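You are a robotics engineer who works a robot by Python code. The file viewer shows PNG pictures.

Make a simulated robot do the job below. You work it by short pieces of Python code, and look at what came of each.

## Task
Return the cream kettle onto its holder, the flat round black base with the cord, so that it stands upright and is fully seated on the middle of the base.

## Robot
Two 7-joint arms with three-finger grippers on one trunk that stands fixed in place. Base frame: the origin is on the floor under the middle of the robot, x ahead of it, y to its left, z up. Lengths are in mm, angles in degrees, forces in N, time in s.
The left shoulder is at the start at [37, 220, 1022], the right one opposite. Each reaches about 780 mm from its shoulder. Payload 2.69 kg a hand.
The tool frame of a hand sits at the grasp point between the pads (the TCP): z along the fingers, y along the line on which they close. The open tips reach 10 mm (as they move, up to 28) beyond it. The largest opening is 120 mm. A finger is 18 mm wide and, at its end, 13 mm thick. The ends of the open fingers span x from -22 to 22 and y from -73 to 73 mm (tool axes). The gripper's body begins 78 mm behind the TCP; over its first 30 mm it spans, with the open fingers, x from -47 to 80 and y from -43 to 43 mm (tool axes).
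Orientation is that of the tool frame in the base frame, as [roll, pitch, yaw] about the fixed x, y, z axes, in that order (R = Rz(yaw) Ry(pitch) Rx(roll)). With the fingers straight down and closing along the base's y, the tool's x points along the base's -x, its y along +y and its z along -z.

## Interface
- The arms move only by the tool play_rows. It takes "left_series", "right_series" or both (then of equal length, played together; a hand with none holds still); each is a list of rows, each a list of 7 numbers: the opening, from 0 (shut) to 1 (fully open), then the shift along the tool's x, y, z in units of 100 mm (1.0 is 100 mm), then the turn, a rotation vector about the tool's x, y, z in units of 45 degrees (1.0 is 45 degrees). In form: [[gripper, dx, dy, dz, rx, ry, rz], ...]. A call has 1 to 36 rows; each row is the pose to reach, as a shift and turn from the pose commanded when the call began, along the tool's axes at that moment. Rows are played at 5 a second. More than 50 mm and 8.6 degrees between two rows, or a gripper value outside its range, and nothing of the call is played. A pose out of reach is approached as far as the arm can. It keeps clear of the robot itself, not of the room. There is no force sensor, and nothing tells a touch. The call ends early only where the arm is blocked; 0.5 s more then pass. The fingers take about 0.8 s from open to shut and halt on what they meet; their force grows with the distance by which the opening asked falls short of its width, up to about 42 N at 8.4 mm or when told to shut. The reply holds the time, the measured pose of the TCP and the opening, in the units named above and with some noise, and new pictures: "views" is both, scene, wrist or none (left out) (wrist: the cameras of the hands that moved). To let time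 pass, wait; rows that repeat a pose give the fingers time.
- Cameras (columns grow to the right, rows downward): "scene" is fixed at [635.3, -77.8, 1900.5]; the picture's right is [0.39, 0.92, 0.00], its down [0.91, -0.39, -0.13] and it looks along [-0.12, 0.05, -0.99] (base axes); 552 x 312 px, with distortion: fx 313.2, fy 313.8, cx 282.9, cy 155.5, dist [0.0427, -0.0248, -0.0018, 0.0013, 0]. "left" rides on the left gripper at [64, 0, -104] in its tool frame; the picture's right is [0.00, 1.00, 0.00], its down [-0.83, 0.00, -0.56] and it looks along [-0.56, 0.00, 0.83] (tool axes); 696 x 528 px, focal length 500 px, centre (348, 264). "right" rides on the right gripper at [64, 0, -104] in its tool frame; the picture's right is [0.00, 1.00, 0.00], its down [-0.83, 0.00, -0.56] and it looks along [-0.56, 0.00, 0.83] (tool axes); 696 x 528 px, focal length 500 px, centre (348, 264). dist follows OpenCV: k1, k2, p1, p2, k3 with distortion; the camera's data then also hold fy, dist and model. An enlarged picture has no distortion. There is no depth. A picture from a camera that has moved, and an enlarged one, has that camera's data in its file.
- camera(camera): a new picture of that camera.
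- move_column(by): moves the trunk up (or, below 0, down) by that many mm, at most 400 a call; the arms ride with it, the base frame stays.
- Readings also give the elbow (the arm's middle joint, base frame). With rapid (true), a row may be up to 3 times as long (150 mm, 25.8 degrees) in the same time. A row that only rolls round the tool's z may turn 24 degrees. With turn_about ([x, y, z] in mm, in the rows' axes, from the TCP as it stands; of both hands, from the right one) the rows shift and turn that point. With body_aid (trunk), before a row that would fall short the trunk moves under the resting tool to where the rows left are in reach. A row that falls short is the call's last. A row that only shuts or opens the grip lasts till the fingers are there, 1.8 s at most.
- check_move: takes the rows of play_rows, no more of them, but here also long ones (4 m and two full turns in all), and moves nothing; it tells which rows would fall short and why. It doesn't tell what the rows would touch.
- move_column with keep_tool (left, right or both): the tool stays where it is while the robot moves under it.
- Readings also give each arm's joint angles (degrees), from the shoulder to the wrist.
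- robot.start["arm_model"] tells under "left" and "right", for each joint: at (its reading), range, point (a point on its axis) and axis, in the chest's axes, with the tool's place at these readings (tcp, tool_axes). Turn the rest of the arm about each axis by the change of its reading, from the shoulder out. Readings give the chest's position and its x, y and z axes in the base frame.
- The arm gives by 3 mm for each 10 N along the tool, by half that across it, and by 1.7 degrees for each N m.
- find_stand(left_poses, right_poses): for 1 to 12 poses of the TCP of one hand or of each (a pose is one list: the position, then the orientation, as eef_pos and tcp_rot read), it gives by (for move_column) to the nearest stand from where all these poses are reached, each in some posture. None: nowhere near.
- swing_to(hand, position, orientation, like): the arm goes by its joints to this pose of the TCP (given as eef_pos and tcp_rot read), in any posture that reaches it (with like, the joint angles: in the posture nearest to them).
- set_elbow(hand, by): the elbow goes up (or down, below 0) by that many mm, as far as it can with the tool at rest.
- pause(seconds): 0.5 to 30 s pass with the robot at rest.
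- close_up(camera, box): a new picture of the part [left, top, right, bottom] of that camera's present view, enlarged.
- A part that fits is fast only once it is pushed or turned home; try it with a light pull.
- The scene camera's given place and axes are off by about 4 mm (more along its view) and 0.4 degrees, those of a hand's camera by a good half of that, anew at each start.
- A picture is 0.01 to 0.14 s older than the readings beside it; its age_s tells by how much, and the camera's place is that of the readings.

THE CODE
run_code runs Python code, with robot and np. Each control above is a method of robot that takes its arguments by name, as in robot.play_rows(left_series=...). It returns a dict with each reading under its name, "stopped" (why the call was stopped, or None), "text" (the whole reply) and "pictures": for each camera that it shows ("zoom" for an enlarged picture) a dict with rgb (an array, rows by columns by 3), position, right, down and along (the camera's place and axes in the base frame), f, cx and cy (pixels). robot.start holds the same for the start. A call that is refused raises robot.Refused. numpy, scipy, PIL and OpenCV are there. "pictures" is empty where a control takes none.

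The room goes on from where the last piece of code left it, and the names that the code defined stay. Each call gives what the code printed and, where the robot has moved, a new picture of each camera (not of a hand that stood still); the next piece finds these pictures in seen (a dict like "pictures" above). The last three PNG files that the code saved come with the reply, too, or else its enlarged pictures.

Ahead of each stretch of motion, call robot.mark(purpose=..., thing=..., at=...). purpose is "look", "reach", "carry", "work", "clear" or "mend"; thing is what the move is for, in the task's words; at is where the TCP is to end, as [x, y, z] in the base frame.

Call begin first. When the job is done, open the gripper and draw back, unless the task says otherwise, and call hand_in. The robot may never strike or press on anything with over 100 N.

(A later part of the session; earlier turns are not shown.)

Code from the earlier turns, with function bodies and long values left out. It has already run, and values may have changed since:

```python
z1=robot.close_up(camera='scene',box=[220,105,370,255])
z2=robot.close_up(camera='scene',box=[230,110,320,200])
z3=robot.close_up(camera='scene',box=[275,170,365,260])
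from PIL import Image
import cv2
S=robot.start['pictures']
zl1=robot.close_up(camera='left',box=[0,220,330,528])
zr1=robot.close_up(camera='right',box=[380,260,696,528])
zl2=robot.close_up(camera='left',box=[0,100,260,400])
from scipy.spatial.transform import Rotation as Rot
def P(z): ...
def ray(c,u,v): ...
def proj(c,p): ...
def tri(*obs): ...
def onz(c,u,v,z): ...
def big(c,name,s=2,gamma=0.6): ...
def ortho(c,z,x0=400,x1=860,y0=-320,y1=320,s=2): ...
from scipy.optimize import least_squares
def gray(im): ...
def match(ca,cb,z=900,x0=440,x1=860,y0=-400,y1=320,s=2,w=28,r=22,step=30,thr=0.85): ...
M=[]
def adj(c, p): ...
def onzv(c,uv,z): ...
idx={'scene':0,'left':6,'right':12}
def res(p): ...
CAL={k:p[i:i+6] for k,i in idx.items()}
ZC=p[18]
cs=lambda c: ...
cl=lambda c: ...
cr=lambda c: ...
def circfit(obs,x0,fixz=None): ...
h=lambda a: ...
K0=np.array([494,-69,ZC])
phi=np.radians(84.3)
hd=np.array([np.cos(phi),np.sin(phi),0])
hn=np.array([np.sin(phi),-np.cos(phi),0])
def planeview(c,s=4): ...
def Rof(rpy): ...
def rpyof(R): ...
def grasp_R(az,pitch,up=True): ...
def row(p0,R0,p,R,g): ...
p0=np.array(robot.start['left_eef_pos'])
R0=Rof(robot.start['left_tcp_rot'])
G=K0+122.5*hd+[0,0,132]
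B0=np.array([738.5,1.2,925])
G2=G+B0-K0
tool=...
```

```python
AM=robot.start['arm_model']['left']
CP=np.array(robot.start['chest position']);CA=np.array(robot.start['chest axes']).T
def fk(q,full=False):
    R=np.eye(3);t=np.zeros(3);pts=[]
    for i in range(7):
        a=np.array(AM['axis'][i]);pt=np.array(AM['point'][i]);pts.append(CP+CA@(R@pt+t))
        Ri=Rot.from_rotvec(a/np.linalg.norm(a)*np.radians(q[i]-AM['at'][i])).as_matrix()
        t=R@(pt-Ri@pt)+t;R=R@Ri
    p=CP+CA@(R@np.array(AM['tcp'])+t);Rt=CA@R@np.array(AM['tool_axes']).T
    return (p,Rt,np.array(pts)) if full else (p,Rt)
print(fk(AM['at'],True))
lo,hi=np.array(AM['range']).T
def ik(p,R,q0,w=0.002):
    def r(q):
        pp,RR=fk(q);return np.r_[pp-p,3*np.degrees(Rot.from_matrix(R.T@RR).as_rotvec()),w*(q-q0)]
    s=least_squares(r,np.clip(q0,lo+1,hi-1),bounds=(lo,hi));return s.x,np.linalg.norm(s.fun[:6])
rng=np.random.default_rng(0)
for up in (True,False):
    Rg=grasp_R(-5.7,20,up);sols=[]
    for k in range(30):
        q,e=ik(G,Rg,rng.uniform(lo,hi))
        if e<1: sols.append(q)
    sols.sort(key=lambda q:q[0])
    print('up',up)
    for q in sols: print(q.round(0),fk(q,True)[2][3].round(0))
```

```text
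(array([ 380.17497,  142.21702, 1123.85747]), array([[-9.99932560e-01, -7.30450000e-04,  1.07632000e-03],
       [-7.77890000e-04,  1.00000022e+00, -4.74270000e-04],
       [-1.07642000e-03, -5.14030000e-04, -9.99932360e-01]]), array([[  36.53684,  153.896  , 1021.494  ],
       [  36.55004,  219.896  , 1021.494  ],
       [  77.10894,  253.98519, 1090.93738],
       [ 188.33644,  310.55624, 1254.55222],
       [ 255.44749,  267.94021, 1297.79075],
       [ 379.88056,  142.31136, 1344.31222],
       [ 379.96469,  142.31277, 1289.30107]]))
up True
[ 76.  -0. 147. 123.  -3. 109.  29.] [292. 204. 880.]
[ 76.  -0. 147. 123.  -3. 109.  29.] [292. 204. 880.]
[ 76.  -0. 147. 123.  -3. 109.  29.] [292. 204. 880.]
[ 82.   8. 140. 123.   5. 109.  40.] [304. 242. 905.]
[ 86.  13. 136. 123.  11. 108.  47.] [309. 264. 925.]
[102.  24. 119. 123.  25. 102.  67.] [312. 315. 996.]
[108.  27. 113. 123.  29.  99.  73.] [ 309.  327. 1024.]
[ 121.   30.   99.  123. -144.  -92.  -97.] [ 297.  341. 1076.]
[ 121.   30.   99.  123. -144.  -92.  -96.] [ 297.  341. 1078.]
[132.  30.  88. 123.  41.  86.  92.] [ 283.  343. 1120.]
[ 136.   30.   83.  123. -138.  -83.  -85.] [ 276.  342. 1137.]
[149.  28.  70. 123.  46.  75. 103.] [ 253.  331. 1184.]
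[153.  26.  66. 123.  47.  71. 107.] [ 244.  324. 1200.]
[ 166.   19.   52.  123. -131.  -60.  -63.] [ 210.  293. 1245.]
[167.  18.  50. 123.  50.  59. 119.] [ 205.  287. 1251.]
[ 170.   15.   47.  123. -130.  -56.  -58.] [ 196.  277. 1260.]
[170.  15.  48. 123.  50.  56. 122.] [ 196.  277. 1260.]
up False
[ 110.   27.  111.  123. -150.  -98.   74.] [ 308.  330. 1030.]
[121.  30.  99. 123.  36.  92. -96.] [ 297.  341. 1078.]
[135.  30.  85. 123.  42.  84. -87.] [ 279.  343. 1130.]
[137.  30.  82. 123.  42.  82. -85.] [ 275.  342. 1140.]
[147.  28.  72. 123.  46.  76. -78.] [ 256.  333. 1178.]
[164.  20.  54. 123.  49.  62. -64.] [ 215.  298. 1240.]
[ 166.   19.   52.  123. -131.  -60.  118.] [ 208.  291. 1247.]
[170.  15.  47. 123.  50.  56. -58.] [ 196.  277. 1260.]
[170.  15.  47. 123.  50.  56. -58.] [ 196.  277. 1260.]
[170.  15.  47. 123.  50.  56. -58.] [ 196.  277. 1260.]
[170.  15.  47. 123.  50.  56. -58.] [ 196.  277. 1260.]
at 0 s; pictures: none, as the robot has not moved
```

```python
def Rz(a): return Rot.from_euler('z',a,degrees=True).as_matrix()
for pitch in (10,20,30):
  Rg=grasp_R(-5.7,pitch,True)
  for dy in (-25,-12,0,15,30):
    T=B0+Rz(dy)@(G-K0)+[0,0,25]
    out=[]
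    for q1 in (100,130,160):
        q,e=ik(T,Rz(dy)@Rg,np.array([q1,30,83,60,-138,-50,-85.]),0.02);out.append((q.round(0).astype(int).tolist(),round(e,1)))
    print(pitch,dy,out)
```

```text
10 -25 [([123, 2, 38, 12, -155, 26, -63], np.float64(19.1)), ([123, 2, 40, 12, -159, 26, -62], np.float64(19.1)), ([123, 2, 40, 12, -158, 26, -62], np.float64(19.1))]
10 -12 [([120, 17, 91, 42, -110, -22, -156], np.float64(0.1)), ([122, 17, 87, 42, -107, -20, -155], np.float64(0.1)), ([123, 16, 82, 42, -105, -19, -154], np.float64(0.1))]
10 0 [([125, 20, 81, 60, -142, -37, -112], np.float64(0.0)), ([129, 19, 74, 60, -140, -34, -106], np.float64(0.0)), ([132, 18, 67, 60, -139, -32, -102], np.float64(0.0))]
10 15 [([127, 17, 81, 68, -151, -61, -99], np.float64(0.0)), ([131, 16, 73, 68, -147, -58, -94], np.float64(0.0)), ([135, 14, 66, 68, -143, -56, -90], np.float64(0.0))]
10 30 [([128, 7, 79, 64, -150, -80, -92], np.float64(0.0)), ([132, 6, 72, 64, -144, -78, -89], np.float64(0.0)), ([136, 5, 65, 64, -139, -75, -85], np.float64(0.0))]
20 -25 [([123, 13, 86, 36, -90, -24, -172], np.float64(45.0)), ([127, 1, 28, 12, -164, 31, -47], np.float64(30.2)), ([127, 0, 24, 12, -159, 31, -48], np.float64(30.2))]
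20 -12 [([124, 11, 88, 31, -91, -32, -172], np.float64(4.8)), ([124, 11, 88, 31, -91, -32, -172], np.float64(4.8)), ([124, 11, 88, 31, -91, -32, -172], np.float64(4.8))]
20 0 [([125, 16, 89, 50, -123, -43, -135], np.float64(0.0)), ([128, 16, 83, 50, -119, -41, -133], np.float64(0.0)), ([130, 15, 77, 50, -116, -39, -131], np.float64(0.0))]
20 15 [([129, 14, 84, 60, -136, -61, -112], np.float64(0.0)), ([132, 13, 77, 60, -131, -59, -109], np.float64(0.0)), ([135, 12, 71, 60, -127, -56, -106], np.float64(0.0))]
20 30 [([130, 5, 82, 57, -138, -79, -101], np.float64(0.0)), ([133, 5, 76, 57, -133, -77, -99], np.float64(0.0)), ([136, 4, 70, 57, -128, -74, -96], np.float64(0.0))]
30 -25 [([125, 10, 86, 33, -90, -33, -172], np.float64(57.5)), ([125, 10, 86, 33, -90, -33, -172], np.float64(57.5)), ([125, 10, 86, 33, -90, -33, -172], np.float64(57.5))]
30 -12 [([126, 7, 88, 27, -90, -41, -172], np.float64(20.8)), ([126, 7, 88, 27, -90, -41, -172], np.float64(20.8)), ([126, 7, 88, 27, -90, -41, -172], np.float64(20.8))]
30 0 [([125, 5, 100, 29, -113, -52, -158], np.float64(0.1)), ([126, 6, 97, 29, -110, -52, -158], np.float64(0.1)), ([127, 6, 95, 29, -108, -51, -157], np.float64(0.1))]
30 15 [([129, 8, 90, 46, -124, -65, -127], np.float64(0.0)), ([131, 8, 85, 46, -120, -63, -126], np.float64(0.0)), ([133, 8, 80, 46, -116, -61, -125], np.float64(0.0))]
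30 30 [([131, 1, 87, 44, -129, -79, -112], np.float64(0.0)), ([133, 1, 82, 44, -124, -77, -111], np.float64(0.0)), ([134, 1, 78, 44, -120, -76, -110], np.float64(0.0))]
at 0 s; pictures: none, as the robot has not moved
```

```python
PITCH=15
Rg=grasp_R(-5.7,PITCH,True)
PRE=G-60*Rg[:,2]
def ease(n,a=0.2):
    t=(np.arange(n)+.5)/n
    v=np.minimum(1,np.minimum(t,1-t)/a);v=np.sin(v*np.pi/2)
    return np.cumsum(v)/v.sum()
def mkrows(p0,R0,poses):
    rows=[];prev=np.zeros(3)
    for p,R,g in poses:
        r=row(p0,R0,p,R,g);v=np.array(r[4:])*45;n=np.linalg.norm(v)
        if n>90:
            alt=v*(n-360)/n
            if np.linalg.norm(alt-prev)<np.linalg.norm(v-prev): v=alt
        prev=v;rows.append([float(x) for x in r[:4]+list(v/45)])
    return rows
def Ry(a): return Rot.from_euler('y',a,degrees=True).as_matrix()
Rd=Rof([180,0,180])
poses=[]
mid=np.array([405,150,1100.])
for s in ease(32,0.15):
    R=Rz(-5.7*s)@Ry(-(90-PITCH)*s)@Rd@Rz(180*s)
    pp=(1-s)**2*p0+2*s*(1-s)*mid+s*s*PRE
    poses.append((pp,R,1-(1-0.42)*min(1,s/0.7)))
print(np.abs(poses[-1][1]-Rg).max(),PRE)
rowsA=mkrows(p0,R0,poses)
q=np.array(AM['at'],float);Rp=R0
for i,(pp,R,g) in enumerate(poses):
    q,e=ik(pp,R,q,0.02)
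    if i%3==1: 
        f=fk(q,True)[2];print(i,pp.round(0),q.round(0),round(e,1),'elbow',f[3].round(0),'wrist',f[5].round(0),round(np.degrees(Rot.from_matrix(Rp.T@R).magnitude()),1))
    Rp=R
print(robot.check_move(left_series=rowsA)['text'])
rest=[(G,Rg,.42),(G+[0,0,50],Rg,0),(B0+Rz(10)@(G-K0)+[0,0,30],Rz(10)@Rg,0),(B0+Rz(10)@(G-K0),Rz(10)@Rg,0)]
print(robot.check_move(left_series=mkrows(p0,R0,poses+rest))['text'])
```

```text
1.249000902703301e-16 [ 448.49767693   58.650438   1056.16049195]
1 [ 383.  143. 1124.] [ 170.   24.   63.   76.  -40. -104.   42.] 0.0 elbow [ 188.  313. 1254.] wrist [ 377.  143. 1345.] 3.3
4 [ 388.  143. 1119.] [170.  28.  66.  84. -46. -99.  29.] 0.0 elbow [ 181.  332. 1250.] wrist [ 355.  144. 1337.] 7.0
7 [ 393.  141. 1113.] [170.  31.  70.  92. -54. -93.  15.] 0.0 elbow [ 176.  349. 1244.] wrist [ 331.  143. 1325.] 7.0
10 [ 399.  137. 1107.] [169.  35.  73. 100. -61. -88.   1.] 0.0 elbow [ 173.  363. 1237.] wrist [ 308.  140. 1308.] 7.0
13 [ 406.  131. 1100.] [169.  37.  74. 108. -69. -84. -12.] 0.0 elbow [ 172.  373. 1231.] wrist [ 288.  136. 1287.] 7.0
16 [ 413.  122. 1093.] [168.  38.  75. 116. -78. -79. -24.] 0.0 elbow [ 172.  379. 1226.] wrist [ 271.  130. 1262.] 7.0
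19 [ 420.  112. 1085.] [168.  38.  74. 122. -88. -75. -35.] 0.0 elbow [ 174.  379. 1225.] wrist [ 256.  122. 1233.] 7.0
22 [ 428.   99. 1077.] [ 167.   37.   72.  128. -100.  -72.  -44.] 0.0 elbow [ 178.  373. 1227.] wrist [ 246.  112. 1201.] 6.9
25 [ 436.   84. 1069.] [ 167.   33.   68.  133. -113.  -72.  -51.] 0.0 elbow [ 186.  357. 1232.] wrist [ 239.  100. 1166.] 6.9
28 [ 444.   67. 1060.] [ 166.   27.   63.  136. -126.  -73.  -57.] 0.0 elbow [ 197.  331. 1240.] wrist [ 236.   87. 1131.] 6.3
31 [ 448.   59. 1056.] [ 166.   24.   60.  137. -132.  -75.  -60.] 0.0 elbow [ 202.  314. 1243.] wrist [ 237.   80. 1113.] 1.1
every row is in reach
every row is in reach
at 0 s; pictures: scene
```

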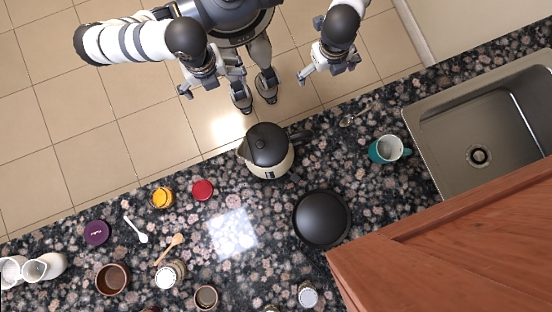

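```python
robot.mark(purpose='reach',thing='cream kettle handle',at=[float(x) for x in G])
r=robot.play_rows(left_series=rowsA,views='none')
print(r['text'])
```

```text
t: 6.7
left_eef_pos: [447.4, 59.4, 1055.3]
left_tcp_rot: [179.4, -75.1, -5.1]
left_opening: 50.4
left_joint angles: [155.8, 28.0, 70.6, 137.1, -134.1, -83.3, -66.8]
left_elbow: [231.7, 333.7, 1206.2]
right_eef_pos: [319.0, -128.8, 1168.2]
right_tcp_rot: [180.0, -0.1, -180.0]
right_opening: 120.0
right_joint angles: [170.0, 25.1, 78.1, 77.7, -38.6, -114.6, 58.5]
right_elbow: [180.4, -317.7, 1252.6]
left joints allow a turn about the tool's z of: [110.0, -280.0]
trunk travel left (down, up): [-387.0, 50.0]
chest position: [18.5, 0.3, 1027.3]
chest axes: [[0.9386, 0.0, -0.3449], [0.0, 1.0, 0.0], [0.3449, 0.0, 0.9386]]
at 7 s; pictures: scene, left
```

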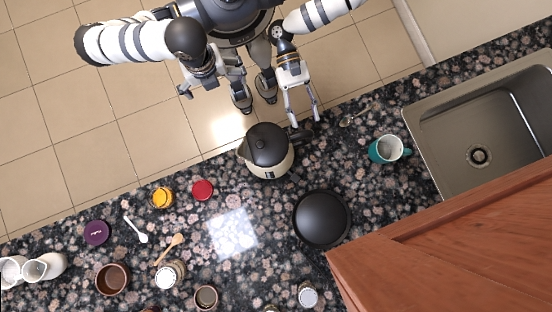

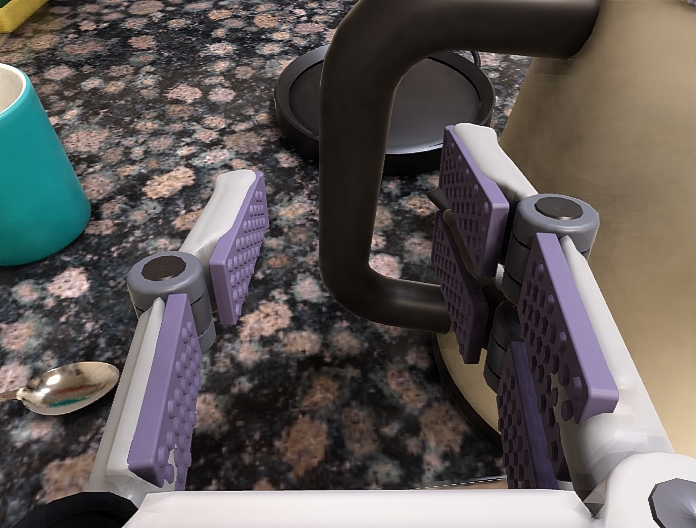

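```python
L1=seen['left'];r1=r
print({a:b for a,b in L1.items() if a!='rgb'})
for nm,u,v,x in (('knuckle c',559,207,24),('knuckle out',600,215,22),('tip in',445,127,22),('tip out',495,128,22),('pad end',503,205,22),('thumb tip',262,172,9),('thumb pad end',222,268,9),('prox out',668,455,22)):
    o,d=ray(tool,u,v);print(nm,(o+d*(x-o[0])/d[0]).round(1))
m=match(cs(P(z1)),L1,z=ZC,thr=0.8);d=np.array([q[3]-q[2] for q in m]);print(len(m),np.median(d,0),d.std(0))
m=match(cs(P(z1)),cl(L1),z=ZC,thr=0.8);d=np.array([q[3]-q[2] for q in m]);print(len(m),np.median(d,0),d.std(0))
Image.fromarray(np.hstack([planeview(cl(S['left'])),planeview(cl(L1))])).save('a.png')
zb=robot.close_up(camera='left',box=[265,20,515,200])
big(P(zb),'b.png')
```

```text
{'position': array([ 363. ,   66.9, 1141.7]), 'right': array([-0.099 , -0.9951, -0.002 ]), 'down': array([-0.7481,  0.0757, -0.6593]), 'along': array([ 0.6562, -0.0638, -0.7518]), 'f': 500.0, 'cx': 348.0, 'cy': 264.0, 'age_s': 0.035}
knuckle c [ 24.   36.3 -27.2]
knuckle out [ 22.   44.2 -26.4]
tip in [22.  24.5 20.2]
tip out [22.  36.9 19.4]
pad end [ 22.   28.2 -22.5]
thumb tip [  9.  -23.2  22. ]
thumb pad end [  9.  -24.5 -23.9]
prox out [ 22.   30.6 -74.5]
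226 [-3.07274975 -2.69613934  0.        ] [2.27717587 1.45309303 0.        ]
224 [-6.57353853 -4.22460775  0.        ] [2.93488536 1.47490427 0.        ]
at 7 s; pictures: a.png, b.png
```

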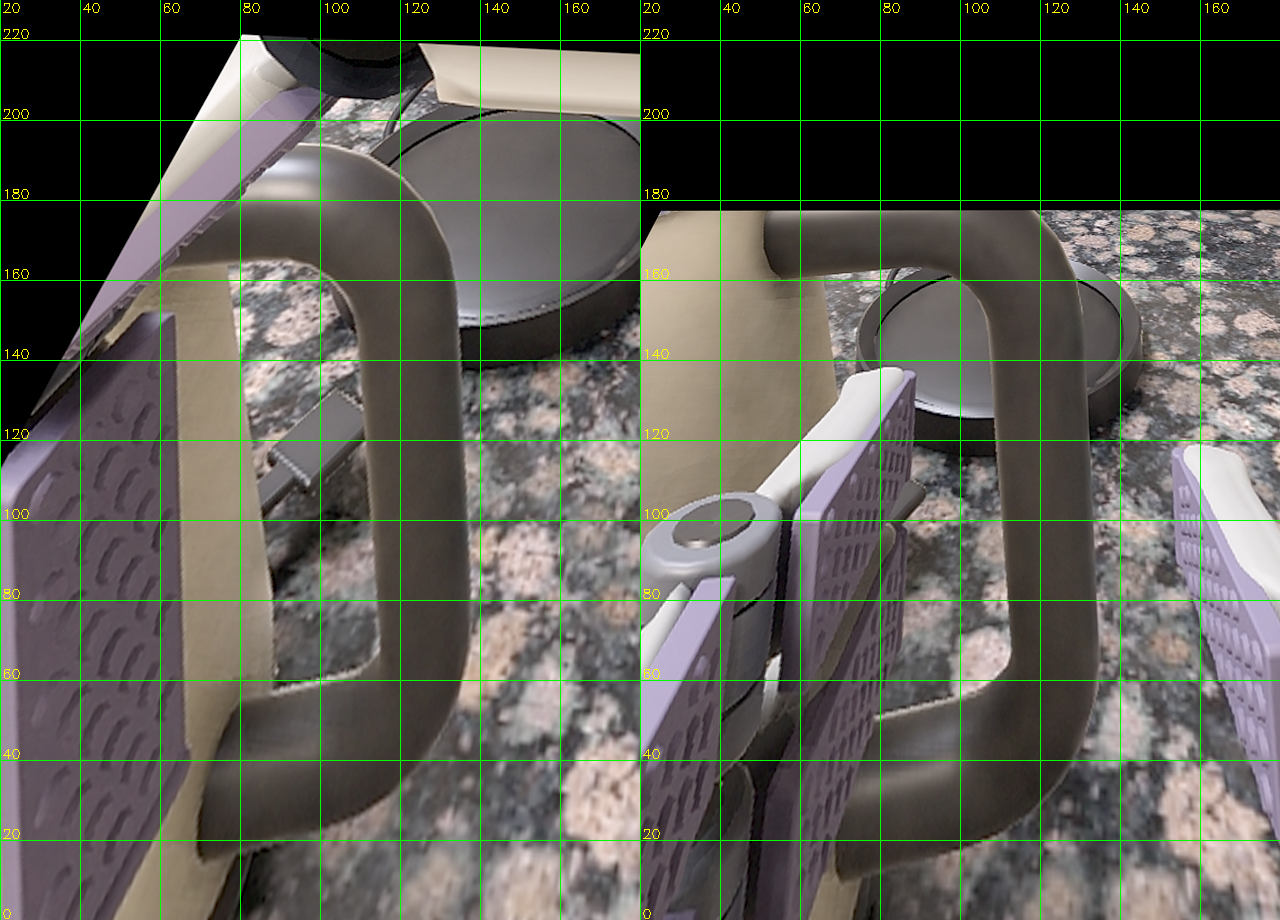

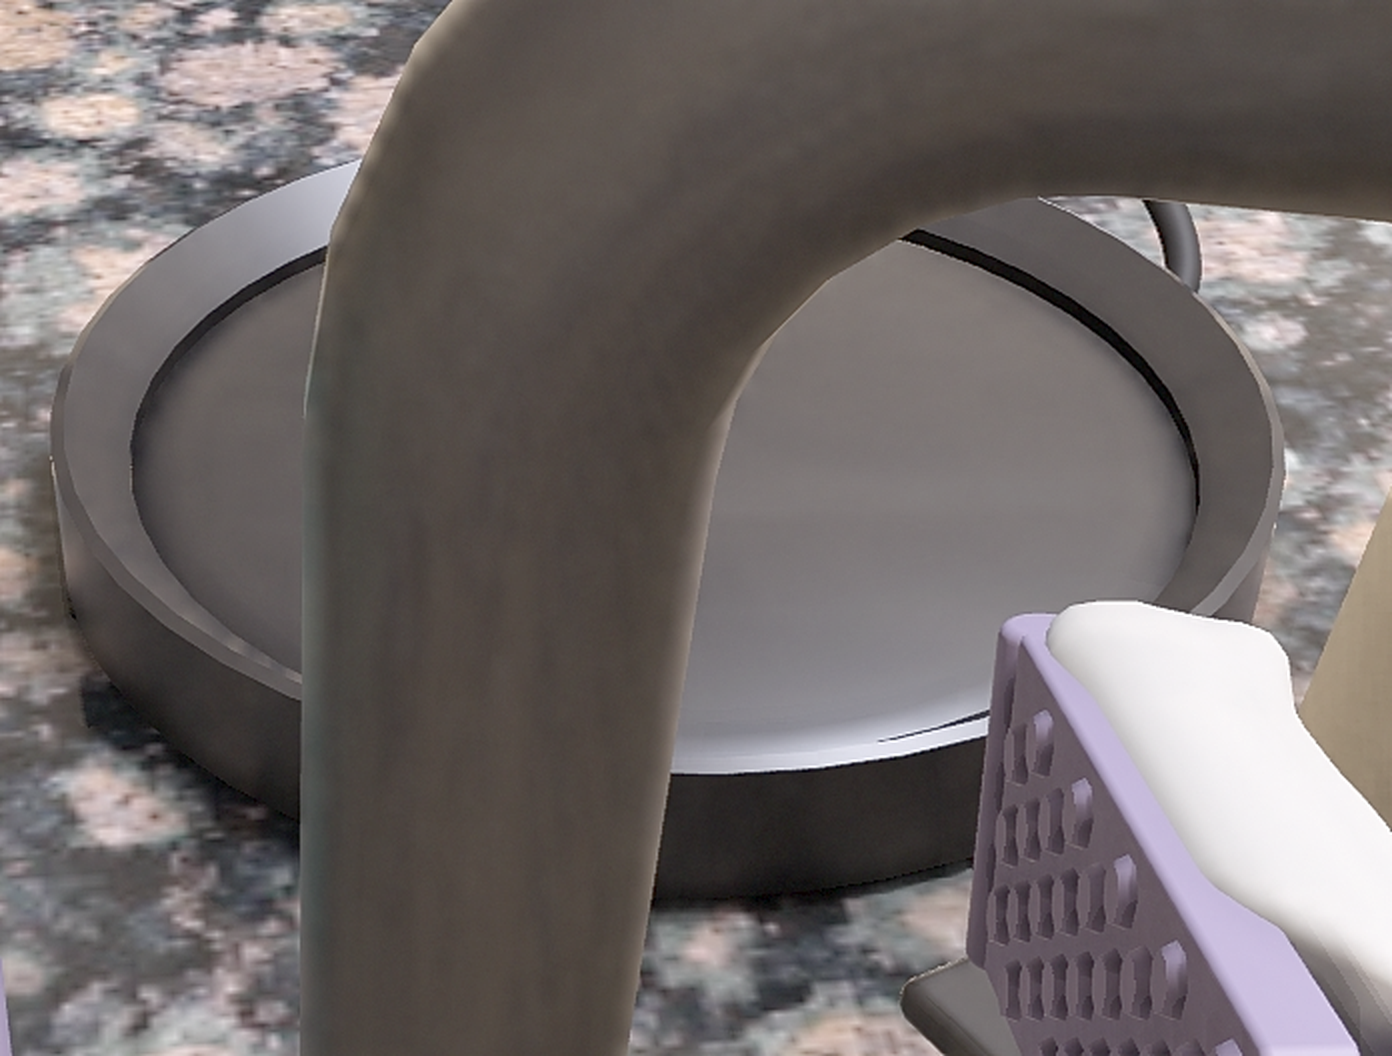

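```python
M.append(('scene',P(z1),'left',L1,match(P(z1),L1,z=ZC,thr=0.8,r=30)))
M.append(('left',S['left'],'left',L1,match(S['left'],L1,z=ZC,thr=0.8,r=30)))
print([len(m[4]) for m in M])
def key(c): return tuple(np.round(c['position'],1))
def bundle(M):
    keys=[]
    for na,ca,nb,cb,m in M:
        for n,c in ((na,ca),(nb,cb)):
            if n!='scene' and key(c) not in keys: keys.append(key(c))
    UV=[(np.array([q[0] for q in m[4]]),np.array([q[1] for q in m[4]])) for m in M]
    def cam(p,n,c):
        d=p[idx[n]:idx[n]+6].copy()
        if n!='scene' and key(c) in keys:
            k=keys.index(key(c));d+=p[19+6*k:25+6*k]
        return adj(c,d)
    pr=np.array([4,4,6,.4,.4,.4]+[2.3,2.3,3,.25,.25,.25]*2+[1e3]+[.5,.5,.5,.1,.1,.1]*len(keys));x0=np.zeros(len(pr));x0[18]=908
    def res(p):
        r=np.concatenate([((onzv(cam(p,na,ca),ua,p[18])-onzv(cam(p,nb,cb),ub,p[18]))[:,:2]/0.6).ravel() for (na,ca,nb,cb,m),(ua,ub) in zip(M,UV)])
        r=np.sign(r)*np.sqrt(2*np.log1p(r**2/2))
        return np.r_[r,(p-x0)/pr]
    s=least_squares(res,x0);sd=np.sqrt(np.diag(np.linalg.inv(s.jac.T@s.jac)))
    np.set_printoptions(suppress=True,linewidth=150)
    print(s.x[:18].reshape(3,6).round(2),'z',s.x[18].round(1),sd[18].round(1));print(s.x[19:].reshape(-1,6).round(2),np.median(abs(s.fun)))
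    return (lambda n,c: cam(s.x,n,c)),s.x[18]
CAM,ZC=bundle(M)
cs=lambda c:CAM('scene',c);cl=lambda c:CAM('left',c);cr=lambda c:CAM('right',c)
for rr in (robot.start,r1):
    c=S['left'] if rr is robot.start else L1
    Rt=Rof(rr['left_tcp_rot']);print('cam in tool',(Rt.T@(c['position']-rr['left_eef_pos'])).round(1),(Rt.T@(cl(c)['position']-rr['left_eef_pos'])).round(1),(Rt.T@c['along']).round(4))
def basefit():
    print('base floor',circfit([(cs(P(z3)),h([(560,155),(742,350),(560,526),(380,340),(690,210),(680,480),(440,475),(440,203)])),(cl(P(zl1)),h([(980,790),(950,858),(860,916),(620,918),(520,880),(450,820)])),(cl(P(zb)),h([(132,470),(150,385),(230,296),(320,250),(910,230),(1050,288),(1160,378),(1199,490)]))],[740,0,80,930]))
    print('base rim top',circfit([(cs(P(z3)),h([(773,340),(565,555),(720,480),(430,505)])),(cl(P(zl1)),h([(670,580),(780,596),(880,640),(960,700),(1003,770),(990,880),(440,880)])),(cl(P(zb)),h([(51,430),(110,297),(230,210),(350,163),(1050,200),(1200,295),(1284,460),(1230,600),(900,757),(700,772),(290,695),(120,590)]))],[740,0,90,930]))
    print('foot',circfit([(cr(S['right']),[(420,179),(380,186),(345,209),(460,186),(490,206)]),(cl(P(zl2)),[(30,31),(120,45),(200,88),(260,150),(293,220)])],[500,-70,80,908],fixz=ZC))
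    print('lid',circfit([(cs(P(z2)),h([(490,83),(400,112),(600,123),(646,240),(600,350),(490,398),(430,388)])),(cr(P(zr1)),[(150,270),(250,255),(350,272),(420,312),(452,370),(420,465),(320,517)])],[500,-70,60,1110]))
basefit()
# handle bar: rays to its two outlines, at heights along it
def bar(c,pairs):
    out=[]
    for a,b in pairs:
        o,d1=ray(c,*a);_,d2=ray(c,*b);d=(d1+d2)/2;t=((K0-o)@hn)/(d@hn);pp=o+t*d
        out.append((pp.round(1),round(float((pp-K0)@hd),1),round(float(np.linalg.norm(d1-d2)*t),1)))
    return out
for o in bar(cl(L1),[((320,100),(392,100)),((319,150),(385,150)),((319,200),(378,200)),((319,250),(372,250))]):print(o)
print(tri((cl(L1),352,150),(cl(P(zl1)),297,270)))
```

```text
[293, 175, 184, 234, 227]
[[-1.32 -5.86  1.03 -0.13 -0.18 -0.01]
 [-1.03 -0.09 -2.   -0.15  0.16  0.07]
 [-2.97 -0.73  4.04  0.09 -0.05  0.04]] z 906.1 2.2
[[ 0.02  0.1   0.73 -0.05  0.04 -0.02]
 [-0.14 -0.03  0.11  0.01 -0.01  0.01]
 [-0.07 -0.1  -0.79  0.03 -0.02  0.03]] 0.08608228536084057
cam in tool [  67.5   -0.4 -103. ] [  68.2   -1.4 -104.1] [-0.5562 -0.0024  0.8311]
cam in tool [  61.7    1.1 -104.1] [  63.4    0.  -106.3] [-0.557  -0.0035  0.8304]
base floor (array([739.6,   0. ,  79.4, 921.8]), np.float64(1.3))
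base rim top (array([739.4,  -0.7,  90.8, 928.3]), np.float64(1.9))
foot (array([495.3, -71.2,  78.6, 908. ]), np.float64(0.7))
lid (array([ 493.1,  -69.9,   59.4, 1107.5]), np.float64(2.5))
(array([ 506. ,   50.9, 1057.5]), 120.5, 23.2)
(array([ 506.1,   52. , 1038.1]), 121.6, 23.2)
(array([ 506.2,   53.3, 1014.8]), 122.9, 22.8)
(array([506.3,  54.6, 986.4]), 124.2, 22.7)
(array([ 511.9,   49.8, 1038.5]), [4.2, 4.2])
at 7 s; pictures: none, as the robot has not moved
```

```python
for k in range(5):
    rr=robot.camera(camera='left');c=rr['pictures']['left']
    print(c['position'],c['along'],c['right'],rr.get('left_eef_pos'),rr.get('left_tcp_rot'))
print(rr['text'])
print(fk(r1['left_joint angles'])[0], r1['left_eef_pos'])
# camera's place from the finger tips (tool frame)
```

```text
[ 363.    66.9 1141.7] [ 0.6562 -0.0638 -0.7518] [-0.099  -0.9951 -0.002 ] None None
[ 363.    66.9 1141.7] [ 0.6562 -0.0638 -0.7518] [-0.099  -0.9951 -0.002 ] None None
[ 363.    66.9 1141.7] [ 0.6562 -0.0638 -0.7518] [-0.099  -0.9951 -0.002 ] None None
[ 363.    66.9 1141.7] [ 0.6562 -0.0638 -0.7518] [-0.099  -0.9951 -0.002 ] None None
[ 363.    66.9 1141.7] [ 0.6562 -0.0638 -0.7518] [-0.099  -0.9951 -0.002 ] None None
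taken
[ 445.25895684   58.27538789 1057.8703449 ] [447.4, 59.4, 1055.3]
at 7 s; pictures: none, as the robot has not moved
```

```python
G=np.array([507,52.6,1040.])
pc,Rc=PRE.copy(),Rg.copy()   # commanded pose
def play(poses,**k):
    global pc,Rc
    r=robot.play_rows(left_series=mkrows(pc,Rc,poses),**k)
    pc,Rc=np.array(poses[-1][0],float),poses[-1][1]
    print('stopped',r['stopped'],'t',r['t'],'cmd',pc.round(1),rpyof(Rc).round(1),'meas',r['left_eef_pos'],r['left_tcp_rot'],'open',r['left_opening'],'q',r['left_joint angles'])
    print('  turn off command (base axes)',np.degrees(Rot.from_matrix(Rof(r['left_tcp_rot'])@Rc.T).as_rotvec()).round(2))
    return r
poses=[(PRE+(G-PRE)*s,Rg,0.42-0.06*s) for s in ease(7,0.4)]
poses+=[(G,Rg,0.24),(G,Rg,0.0)]
r2=play(poses)
print(r2['text'])
```

```text
stopped None t 9.8 cmd [ 507.    52.6 1040. ] [180.  -75.   -5.7] meas [505.4, 52.9, 1038.2] [-174.4, -75.0, -10.8] open 22.8 q [149.8, 25.5, 65.5, 126.0, -141.2, -76.7, -70.6]
  turn off command (base axes) [ 1.43 -0.21  0.31]
t: 9.8
left_eef_pos: [505.4, 52.9, 1038.2]
left_tcp_rot: [-174.4, -75.0, -10.8]
left_opening: 22.8
left_joint angles: [149.8, 25.5, 65.5, 126.0, -141.2, -76.7, -70.6]
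left_elbow: [253.7, 321.3, 1189.7]
right_eef_pos: [319.0, -129.1, 1168.2]
right_tcp_rot: [180.0, -0.1, -180.0]
right_opening: 120.0
right_joint angles: [169.5, 25.3, 77.9, 78.1, -38.7, -114.2, 58.5]
right_elbow: [181.5, -317.5, 1254.8]
left joints allow a turn about the tool's z of: [120.0, -280.0]
trunk travel left (down, up): [-387.0, 50.0]
chest position: [18.4, -0.2, 1029.5]
chest axes: [[0.941, 0.0001, -0.3385], [0.0, 1.0, 0.0002], [0.3385, -0.0002, 0.941]]
at 10 s; pictures: scene, left
```

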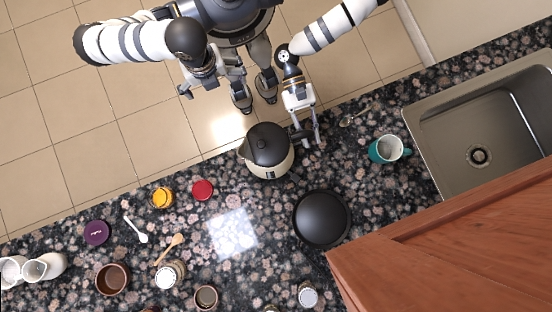

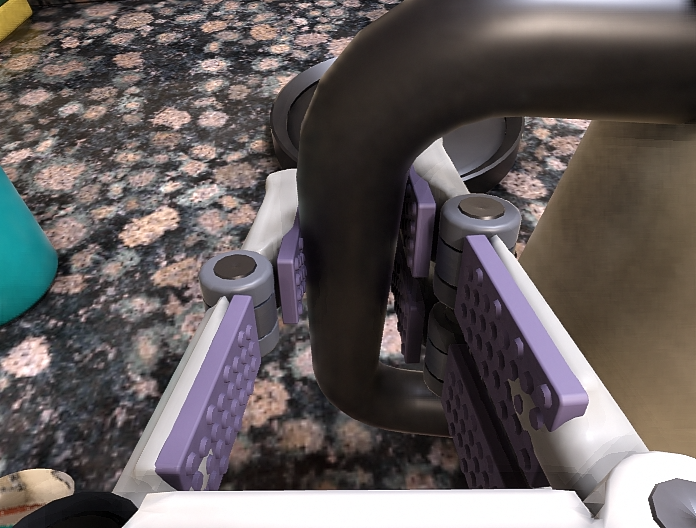

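```python
L2=seen['left']
Rr0=robot.camera(camera='right')['pictures']['right']
zk0=P(robot.close_up(camera='scene',box=[230,110,320,200]))
def Rax(ax,a): return Rot.from_rotvec(np.array(ax)/np.linalg.norm(ax)*np.radians(a)).as_matrix()
robot.mark(purpose='carry',thing='cream kettle',at=[731,121,1056])
pa,Ra=pc.copy(),Rc.copy()
poses=[(pa+np.array([12*s*s,3*s*s,52*s]),Rax(hn,-1.5*min(1,2*s))@Ra,0) for s in ease(8,0.45)]
r3=play(poses)
Rr1=robot.camera(camera='right')['pictures']['right']
zk1=P(robot.close_up(camera='scene',box=[230,110,320,200]))
Image.fromarray(np.hstack([Rr0['rgb'],Rr1['rgb']])).save('a.png')
Image.fromarray(np.hstack([zk0['rgb'],zk1['rgb']])).save('b.png')
```

```text
stopped None t 12.0 cmd [ 519.    55.6 1092. ] [174.2 -74.9  -0.1] meas [518.5, 55.6, 1089.8] [175.5, -74.9, -1.3] open 22.8 q [152.7, 28.2, 69.8, 120.1, -134.3, -71.4, -77.7]
  turn off command (base axes) [0.33 0.02 0.05]
at 12 s; pictures: scene, left, a.png, b.png
```

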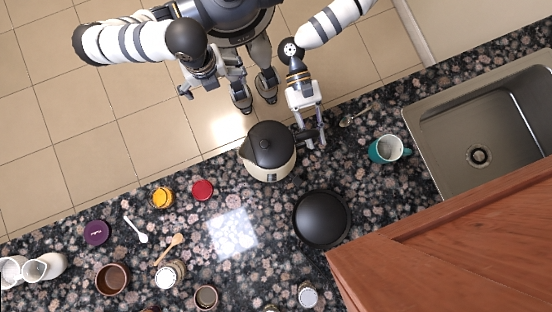

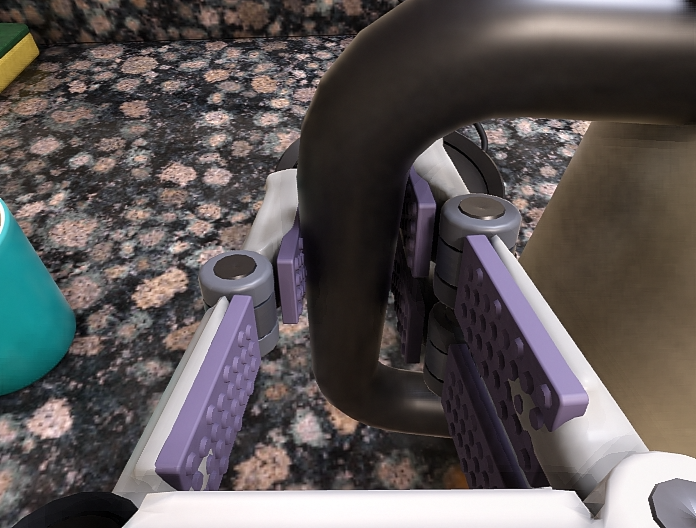

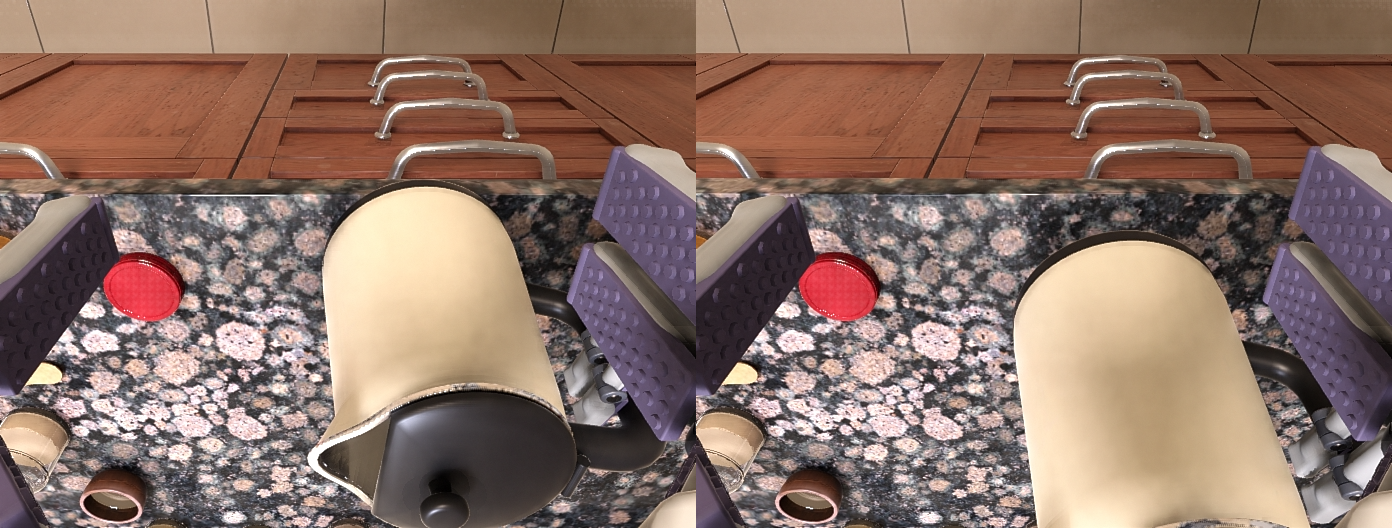

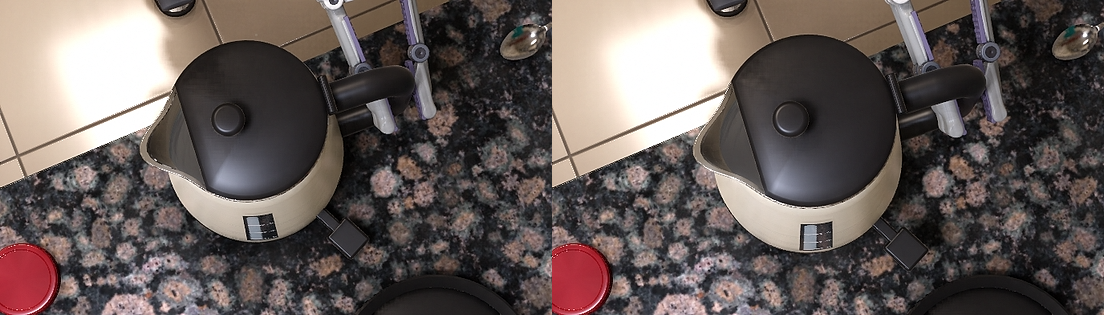

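```python
L3=seen['left']
def track(ca,cb,uv,guess,w=14,r=10,scale=1.0):
    A=cv2.cvtColor(ca['rgb'],cv2.COLOR_RGB2GRAY).astype(np.float32);B=cv2.cvtColor(cb['rgb'],cv2.COLOR_RGB2GRAY).astype(np.float32)
    A=np.log(A+10);B=np.log(B+10)
    t=cv2.warpAffine(A,np.array([[scale,0,w-scale*uv[0]],[0,scale,w-scale*uv[1]]],float),(2*w+1,2*w+1),flags=cv2.INTER_CUBIC)
    g=np.round(guess).astype(int);m=cv2.matchTemplate(B[g[1]-w-r:g[1]+w+r+1,g[0]-w-r:g[0]+w+r+1],t,cv2.TM_CCOEFF_NORMED)
    a,b=np.unravel_index(m.argmax(),m.shape);a=np.clip(a,1,2*r-1);b=np.clip(b,1,2*r-1)
    da=0.5*(m[a-1,b]-m[a+1,b])/(m[a-1,b]-2*m[a,b]+m[a+1,b]);db=0.5*(m[a,b-1]-m[a,b+1])/(m[a,b-1]-2*m[a,b]+m[a,b+1])
    return np.array([g[0]+b+db-r,g[1]+a+da-r]),float(m[a,b])
# kettle points at the start (scene pixel, height)
KP=[((224,120),1129.5,20),((345,238),930,14),((258,227),965,12),((323,96),1107,12),((148,150),1105,8),((203,189),1107,10)]
kpts=np.array([onz(cs(P(z2)),*uv,z) for uv,z,w in KP]);print(kpts)
Kf=np.array([494.5,-70.7,ZC+.5])
def edge_pts(c,cols,v0,v1):
    # dark foot -> cream wall boundary, top-down in each column
    g=c['rgb'].astype(float);g=g[...,0]+g[...,1];out=[]
    for u in cols:
        col=g[v0:v1,u];ok=[i for i in range(3,len(col)-12) if col[i:i+12].min()>260]
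        if ok:
            i=ok[0];lo_,hi_=col[i-3:i].min(),col[i+2];th=(lo_+hi_)/2
            j=i-3
            while not(col[j]<=th<col[j+1]) and j<i+2:j+=1
            out.append((u,v0+j+(th-col[j])/(col[j+1]-col[j])))
    return np.array(out)
e0=edge_pts(S['right'],range(340,500,6),170,300);e1=edge_pts(Rr0,range(340,500,6),170,300);e2=edge_pts(Rr1,range(335,520,6),220,340)
ring=circfit([(cr(S['right']),e0),(cl(P(zl2)),[(20,43),(120,65),(200,115),(255,175),(283,240)])],[495,-70,78,920]);print(ring)
RC=ring[0]
def ringres(c,e,Rk,tk):
    cen=Rk@(np.array([RC[0],RC[1],RC[3]])-Kf)+tk;n=Rk[:,2];out=[]
    for u,v in e:
        o,d=ray(c,u,v);pp=o+d*((cen-o)@n)/(d@n);out.append(np.linalg.norm(pp-cen)-RC[2])
    return np.array(out)
def kfit(zk,Rr,e,Rk0,tk0,sc):
    obs=[]
    for (uv,z,w),X in zip(KP,kpts):
        gq=proj(cs(zk),Rk0@(X-Kf)+tk0)[0];q,sc_=track(P(z2),zk,uv,gq,w=w,r=8,scale=sc);obs.append(q);print(np.round(q-gq,1),round(sc_,2),end='; ')
    obs=np.array(obs)
    def f(x):
        Rk=Rot.from_rotvec(np.radians(x[3:])).as_matrix()@Rk0;tk=tk0+x[:3]
        return np.r_[(proj(cs(zk),(kpts-Kf)@Rk.T+tk)-obs).ravel(),0.7*ringres(cr(Rr),e,Rk,tk)]
    s=least_squares(f,np.zeros(6),loss='soft_l1',f_scale=.5)
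    Rk=Rot.from_rotvec(np.radians(s.x[3:])).as_matrix()@Rk0;tk=tk0+s.x[:3]
    print('\n foot',tk.round(1),'turn',np.degrees(Rot.from_matrix(Rk).as_rotvec()).round(2),'res',np.abs(s.fun).max().round(2))
    return Rk,tk
Ka=kfit(zk0,Rr0,e1,np.eye(3),Kf,1.0)
dR=Rof(r3['left_tcp_rot'])@Rof(r2['left_tcp_rot']).T
Rk0=dR@Ka[0];tk0=dR@(Ka[1]-r2['left_eef_pos'])+r3['left_eef_pos'];print('rigid guess',tk0,np.degrees(Rot.from_matrix(Rk0).as_rotvec()))
Kb=kfit(zk1,Rr1,e2,Rk0,tk0,1.07)
```

```text
[[ 492.5  -83.1 1129.5]
 [ 596.1  -26.2  930. ]
 [ 560.   -92.7  965. ]
 [ 500.2   -9.5 1107. ]
 [ 487.1 -142.9 1105. ]
 [ 529.5 -116.5 1107. ]]
(array([494.2, -71.1,  78.9, 921.9]), np.float64(1.2))
[ 3.9 -0.9] 0.96; [ 1.  -0.1] 0.93; [ 1.4 -0.2] 0.85; [ 3.1 -1.3] 0.92; [ 3.  -0.7] 0.94; [ 2.8 -0.9] 0.95; 
 foot [494.7 -70.2 907.3] turn [-0.52  0.04  0.09] res 0.43
rigid guess [506.44067867 -73.19713976 964.71205429] [-3.11647767  0.41576367 -0.15950486]
[-0.4 -0.3] 0.9; [ 0.8 -0.1] 0.55; [ 3.4 -0.5] 0.59; [-0.3 -0.6] 0.87; [-0.6 -0.3] 0.92; [-0.2  0.4] 0.92; 
 foot [506.7 -73.  964.4] turn [-3.    0.25  0.06] res 2.91
at 12 s; pictures: none, as the robot has not moved
```

```python
Rk,tk=Kb
Rk=Rot.from_rotvec(np.radians([-3.05,0.3,0.0])).as_matrix()
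BC=np.array([739.5,-0.4,922.])
Rk1=Rz(10);tk1=BC+[0,0,15]
# hand pose (commanded) relative to the kettle
hp=Rk.T@(pc-tk);hR=Rk.T@Rc
poses=[]
c1=tk+np.array([120,36,8]);c2=tk1+np.array([-6,-2,34])
rv=Rot.from_matrix(Rk).as_rotvec()
for s in ease(16,0.4):
    t=(1-s)**3*tk+3*s*(1-s)**2*c1+3*s*s*(1-s)*c2+s**3*tk1
    R=Rz(10*s)@Rot.from_rotvec(rv*(1-min(1,s/0.6))).as_matrix()
    poses.append((t+R@hp,R@hR,0));print(t.round(0),end=' ')
print(poses[-1][0])
chk=robot.check_move(left_series=mkrows(pc,Rc,poses));print(chk['text'])
if 'every row' in chk['text']:
    robot.mark(purpose='carry',thing='cream kettle',at=[float(x) for x in poses[-1][0]-[0,0,15]])
    r4=play(poses)
    Rr2=robot.camera(camera='right')['pictures']['right']
    zk2=P(robot.close_up(camera='scene',box=[275,170,365,260]))
    zr2=P(robot.close_up(camera='right',box=[380,400,560,528]))
    big(zk2,'a.png');big(zr2,'b.png');Image.fromarray(Rr2['rgb']).save('c.png')
```

```text
[511. -72. 965.] [522. -68. 965.] [540. -63. 966.] [563. -56. 967.] [589. -48. 968.] [616. -39. 968.] [642. -31. 968.] [666. -24. 966.] [687. -17. 964.] [705. -12. 961.] [719.  -7. 956.] [729.  -4. 951.] [735.  -2. 946.] [738.  -1. 941.] [739.  -0. 938.] [740.  -0. 937.] [ 729.81452119  121.34532334 1071.33133039]
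every row is in reach
stopped None t 15.6 cmd [ 729.8  121.3 1071.3] [-174.   -74.9   -1.5] meas [729.4, 121.7, 1066.7] [-174.8, -74.5, -0.7] open 24.3 q [136.7, 13.9, 61.6, 64.3, -131.9, -46.6, -97.6]
  turn off command (base axes) [-0.21  0.42  0.02]
at 16 s; pictures: scene, left, a.png, b.png, c.png
```

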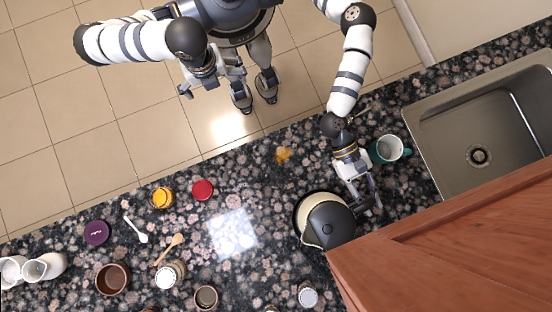

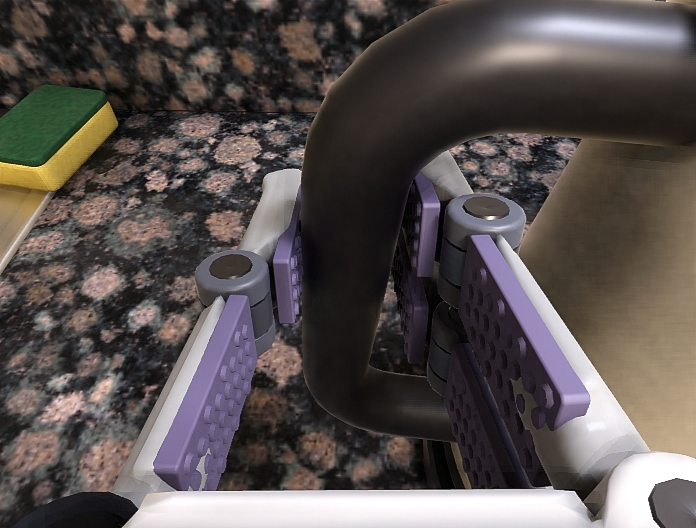

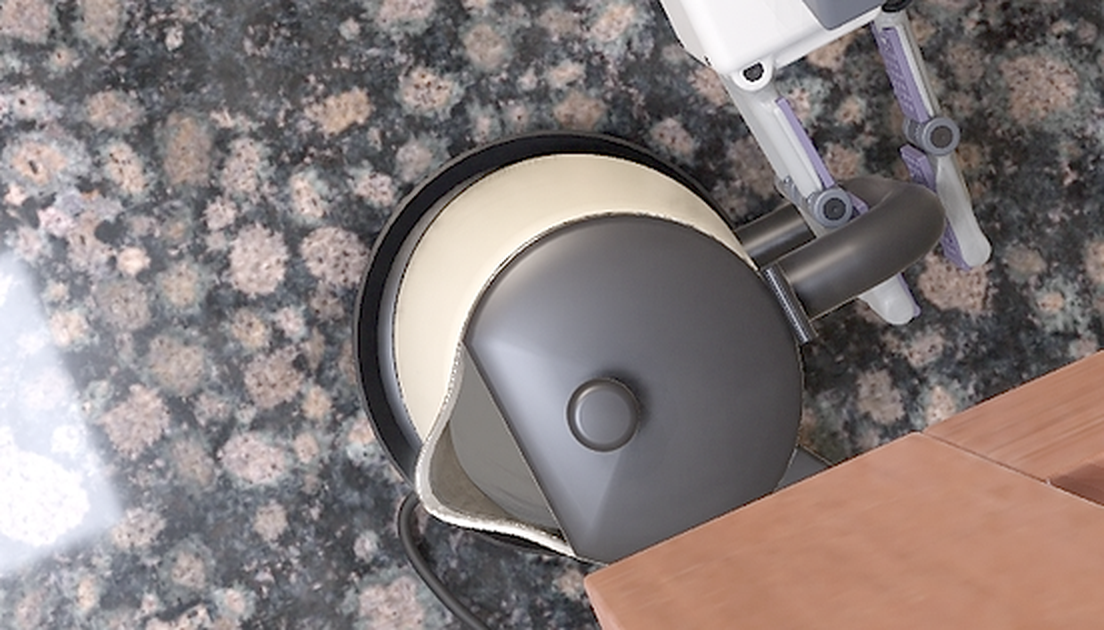

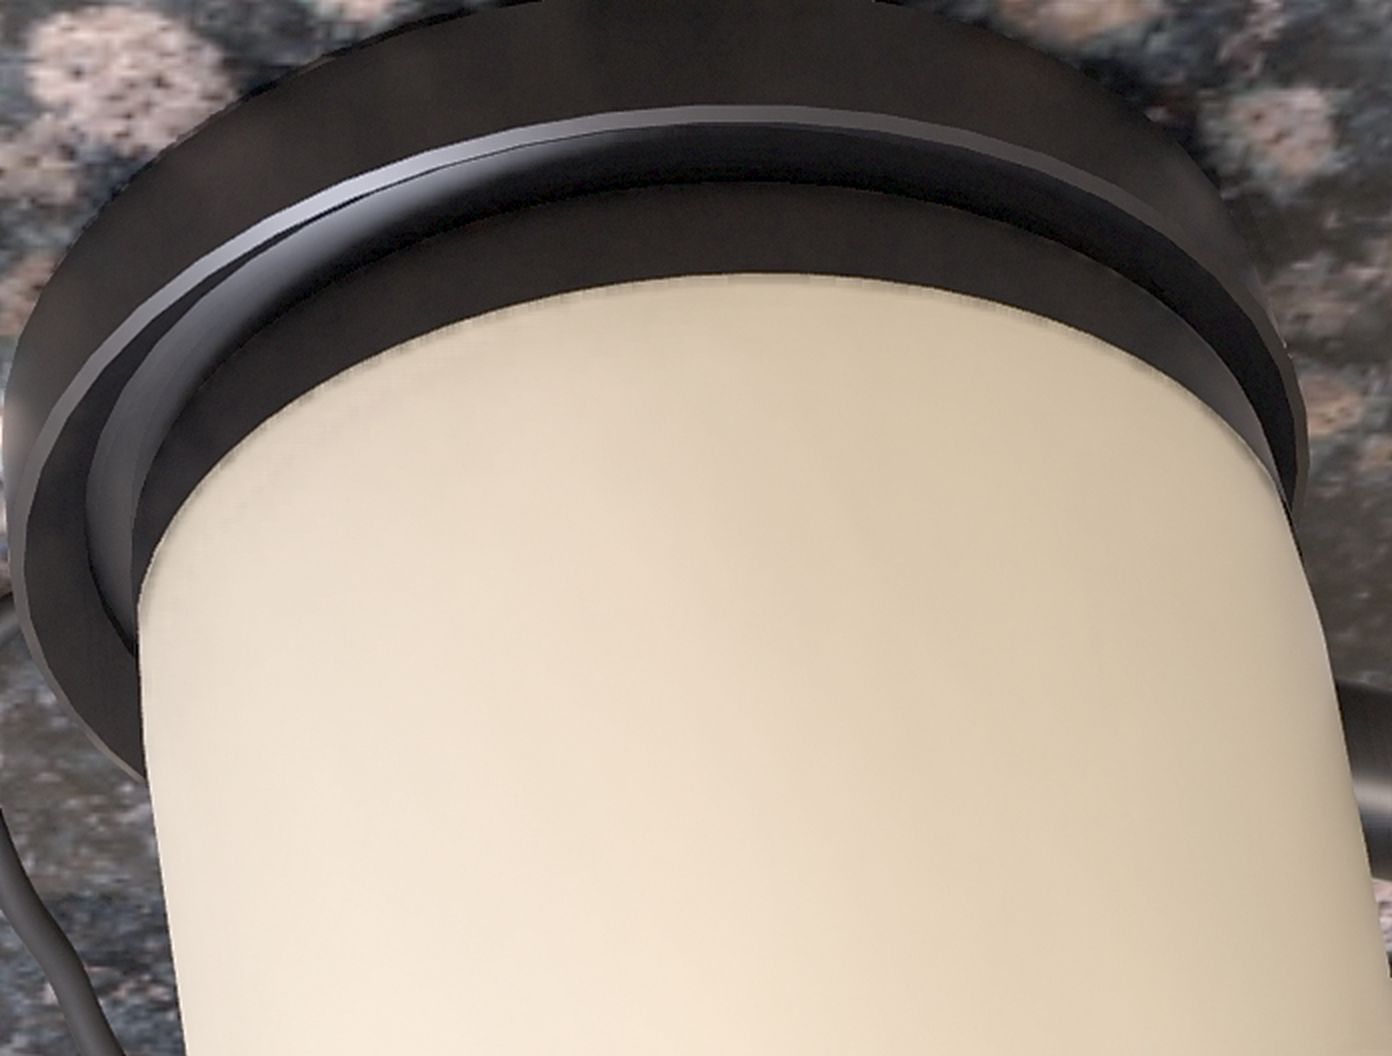

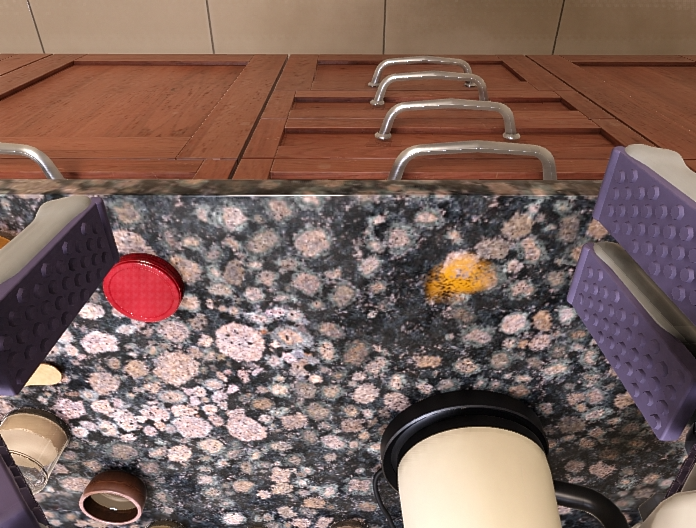

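```python
L4=seen['left']
def circres(c,e,Rk,tk,cen,rad):
    cen=Rk@np.array(cen,float)+tk;n=Rk[:,2];out=[]
    for u,v in e:
        o,d=ray(c,u,v);pp=o+d*((cen-o)@n)/(d@n);out.append(np.linalg.norm(pp-cen)-rad)
    return np.array(out)
ringc=np.array([RC[0],RC[1],RC[3]])-Kf;print(ringc,RC[2])
# the start's scene picture: cream outline and lid outline
s_cream0=h([(345,365),(400,440),(470,479),(560,477),(630,432),(675,365)])
print('start cream res',circres(cs(P(z2)),s_cream0,np.eye(3),Kf,ringc,RC[2]).round(1))
lid0=circfit([(cs(P(z2)),h([(490,83),(400,112),(600,123),(646,240),(600,350),(490,398),(430,388)]))],[500,-70,60,1110],fixz=1107)[0];print(lid0)
lidc=np.array([lid0[0],lid0[1],1107])-Kf
pts0=np.array([onz(cs(P(z2)),*h(uv),z) for uv,z in (((449,241),1127),((346,176),1107),((408,381),1107),((638,155),1108),((658,228),1108),((274,300),1105))])-Kf
obs=h([(603,414),(465,345),(575,556),(767,268),(806,340),(420,502)])
s_cream=h([(394,340),(410,265),(460,195),(570,154),(660,173),(720,220),(410,420)])
s_lid=h([(475,315),(530,246),(630,214),(720,238),(803,400),(785,470)])
r_cream=h([(150,570),(230,455),(400,347),(570,293),(760,274),(950,294),(1100,345),(1230,432)])
r_foot=h([(135,520),(200,388),(400,252),(570,197),(740,181),(950,211),(1100,274),(1230,380)])
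r_rim=h([(7,560),(60,395),(200,257),(400,167),(560,124),(750,105),(950,125),(1100,177),(1230,278),(1306,420),(30,660),(130,775)])
r_floor=h([(86,500),(110,410),(100,600)])
print('base rim in right cam',circfit([(cr(zr2),r_rim),(cs(zk2),h([(356,330),(385,225),(470,152),(570,131),(400,470)]))],[740,0,90,928]))
print('base rim in scene',circfit([(cs(P(z3)),h([(773,340),(565,555),(720,480),(430,505),(356,330),(385,225),(470,152),(570,131),(700,180)]))],[740,0,90,928],fixz=928.5))
def f(x):
    Rk=Rot.from_rotvec(np.radians(x[3:])).as_matrix()@Rz(10);tk=x[:3]
    return np.r_[0.5*(proj(cs(zk2),pts0@Rk.T+tk)-obs).ravel(),circres(cs(zk2),s_cream,Rk,tk,ringc,RC[2]),circres(cs(zk2),s_lid,Rk,tk,lidc,lid0[2]),circres(cr(zr2),r_cream,Rk,tk,ringc,RC[2])]
s=least_squares(f,np.r_[BC,0,0,0],loss='soft_l1',f_scale=.5);print(s.x.round(2),s.fun.round(1))
Rk=Rot.from_rotvec(np.radians(s.x[3:])).as_matrix()@Rz(10);tk=s.x[:3]
print('foot res',circres(cr(zr2),r_foot,Rk,tk,[ringc[0],ringc[1],0],78.5).round(1))
print('start foot res',circres(cr(S['right']),[(420,179),(380,186),(345,209),(460,186),(490,206)],np.eye(3),Kf,[ringc[0],ringc[1],0],78.5).round(1))
Image.fromarray(np.hstack([L3['rgb'],L4['rgb']])).save('a.png')
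```

```text
[-0.3        -0.4        15.27976867] 78.9
start cream res [-0.9 -1.9  0.2  0.9 -0.7  0. ]
[ 493.6  -69.5   58.2 1110. ]
base rim in right cam (array([740.8,  -1.8,  90.6, 927.8]), np.float64(3.1))
base rim in scene (array([740. ,   0.9,  90.7, 928. ]), np.float64(1.3))
[741.21   5.93 928.91   2.07   0.14   1.15] [-0.3 -0.3  0.4  0.8  1.1 -0.   0.2 -0.4 -0.1  0.2 -0.1 -1.9 -0.7 -1.   0.1  0.3  1.   1.2  0.2  0.   0.2  0.5  1.4  0.8  0.9  2.3  1.9  1.1  0.7
 -0.1 -1.1 -2.1 -2.2]
foot res [ 2.5  1.8  0.3  0.3 -0.5 -2.4 -3.5 -2.4]
start foot res [-1.3 -0.5 -0.3 -0.8  0.1]
at 16 s; pictures: a.png
```

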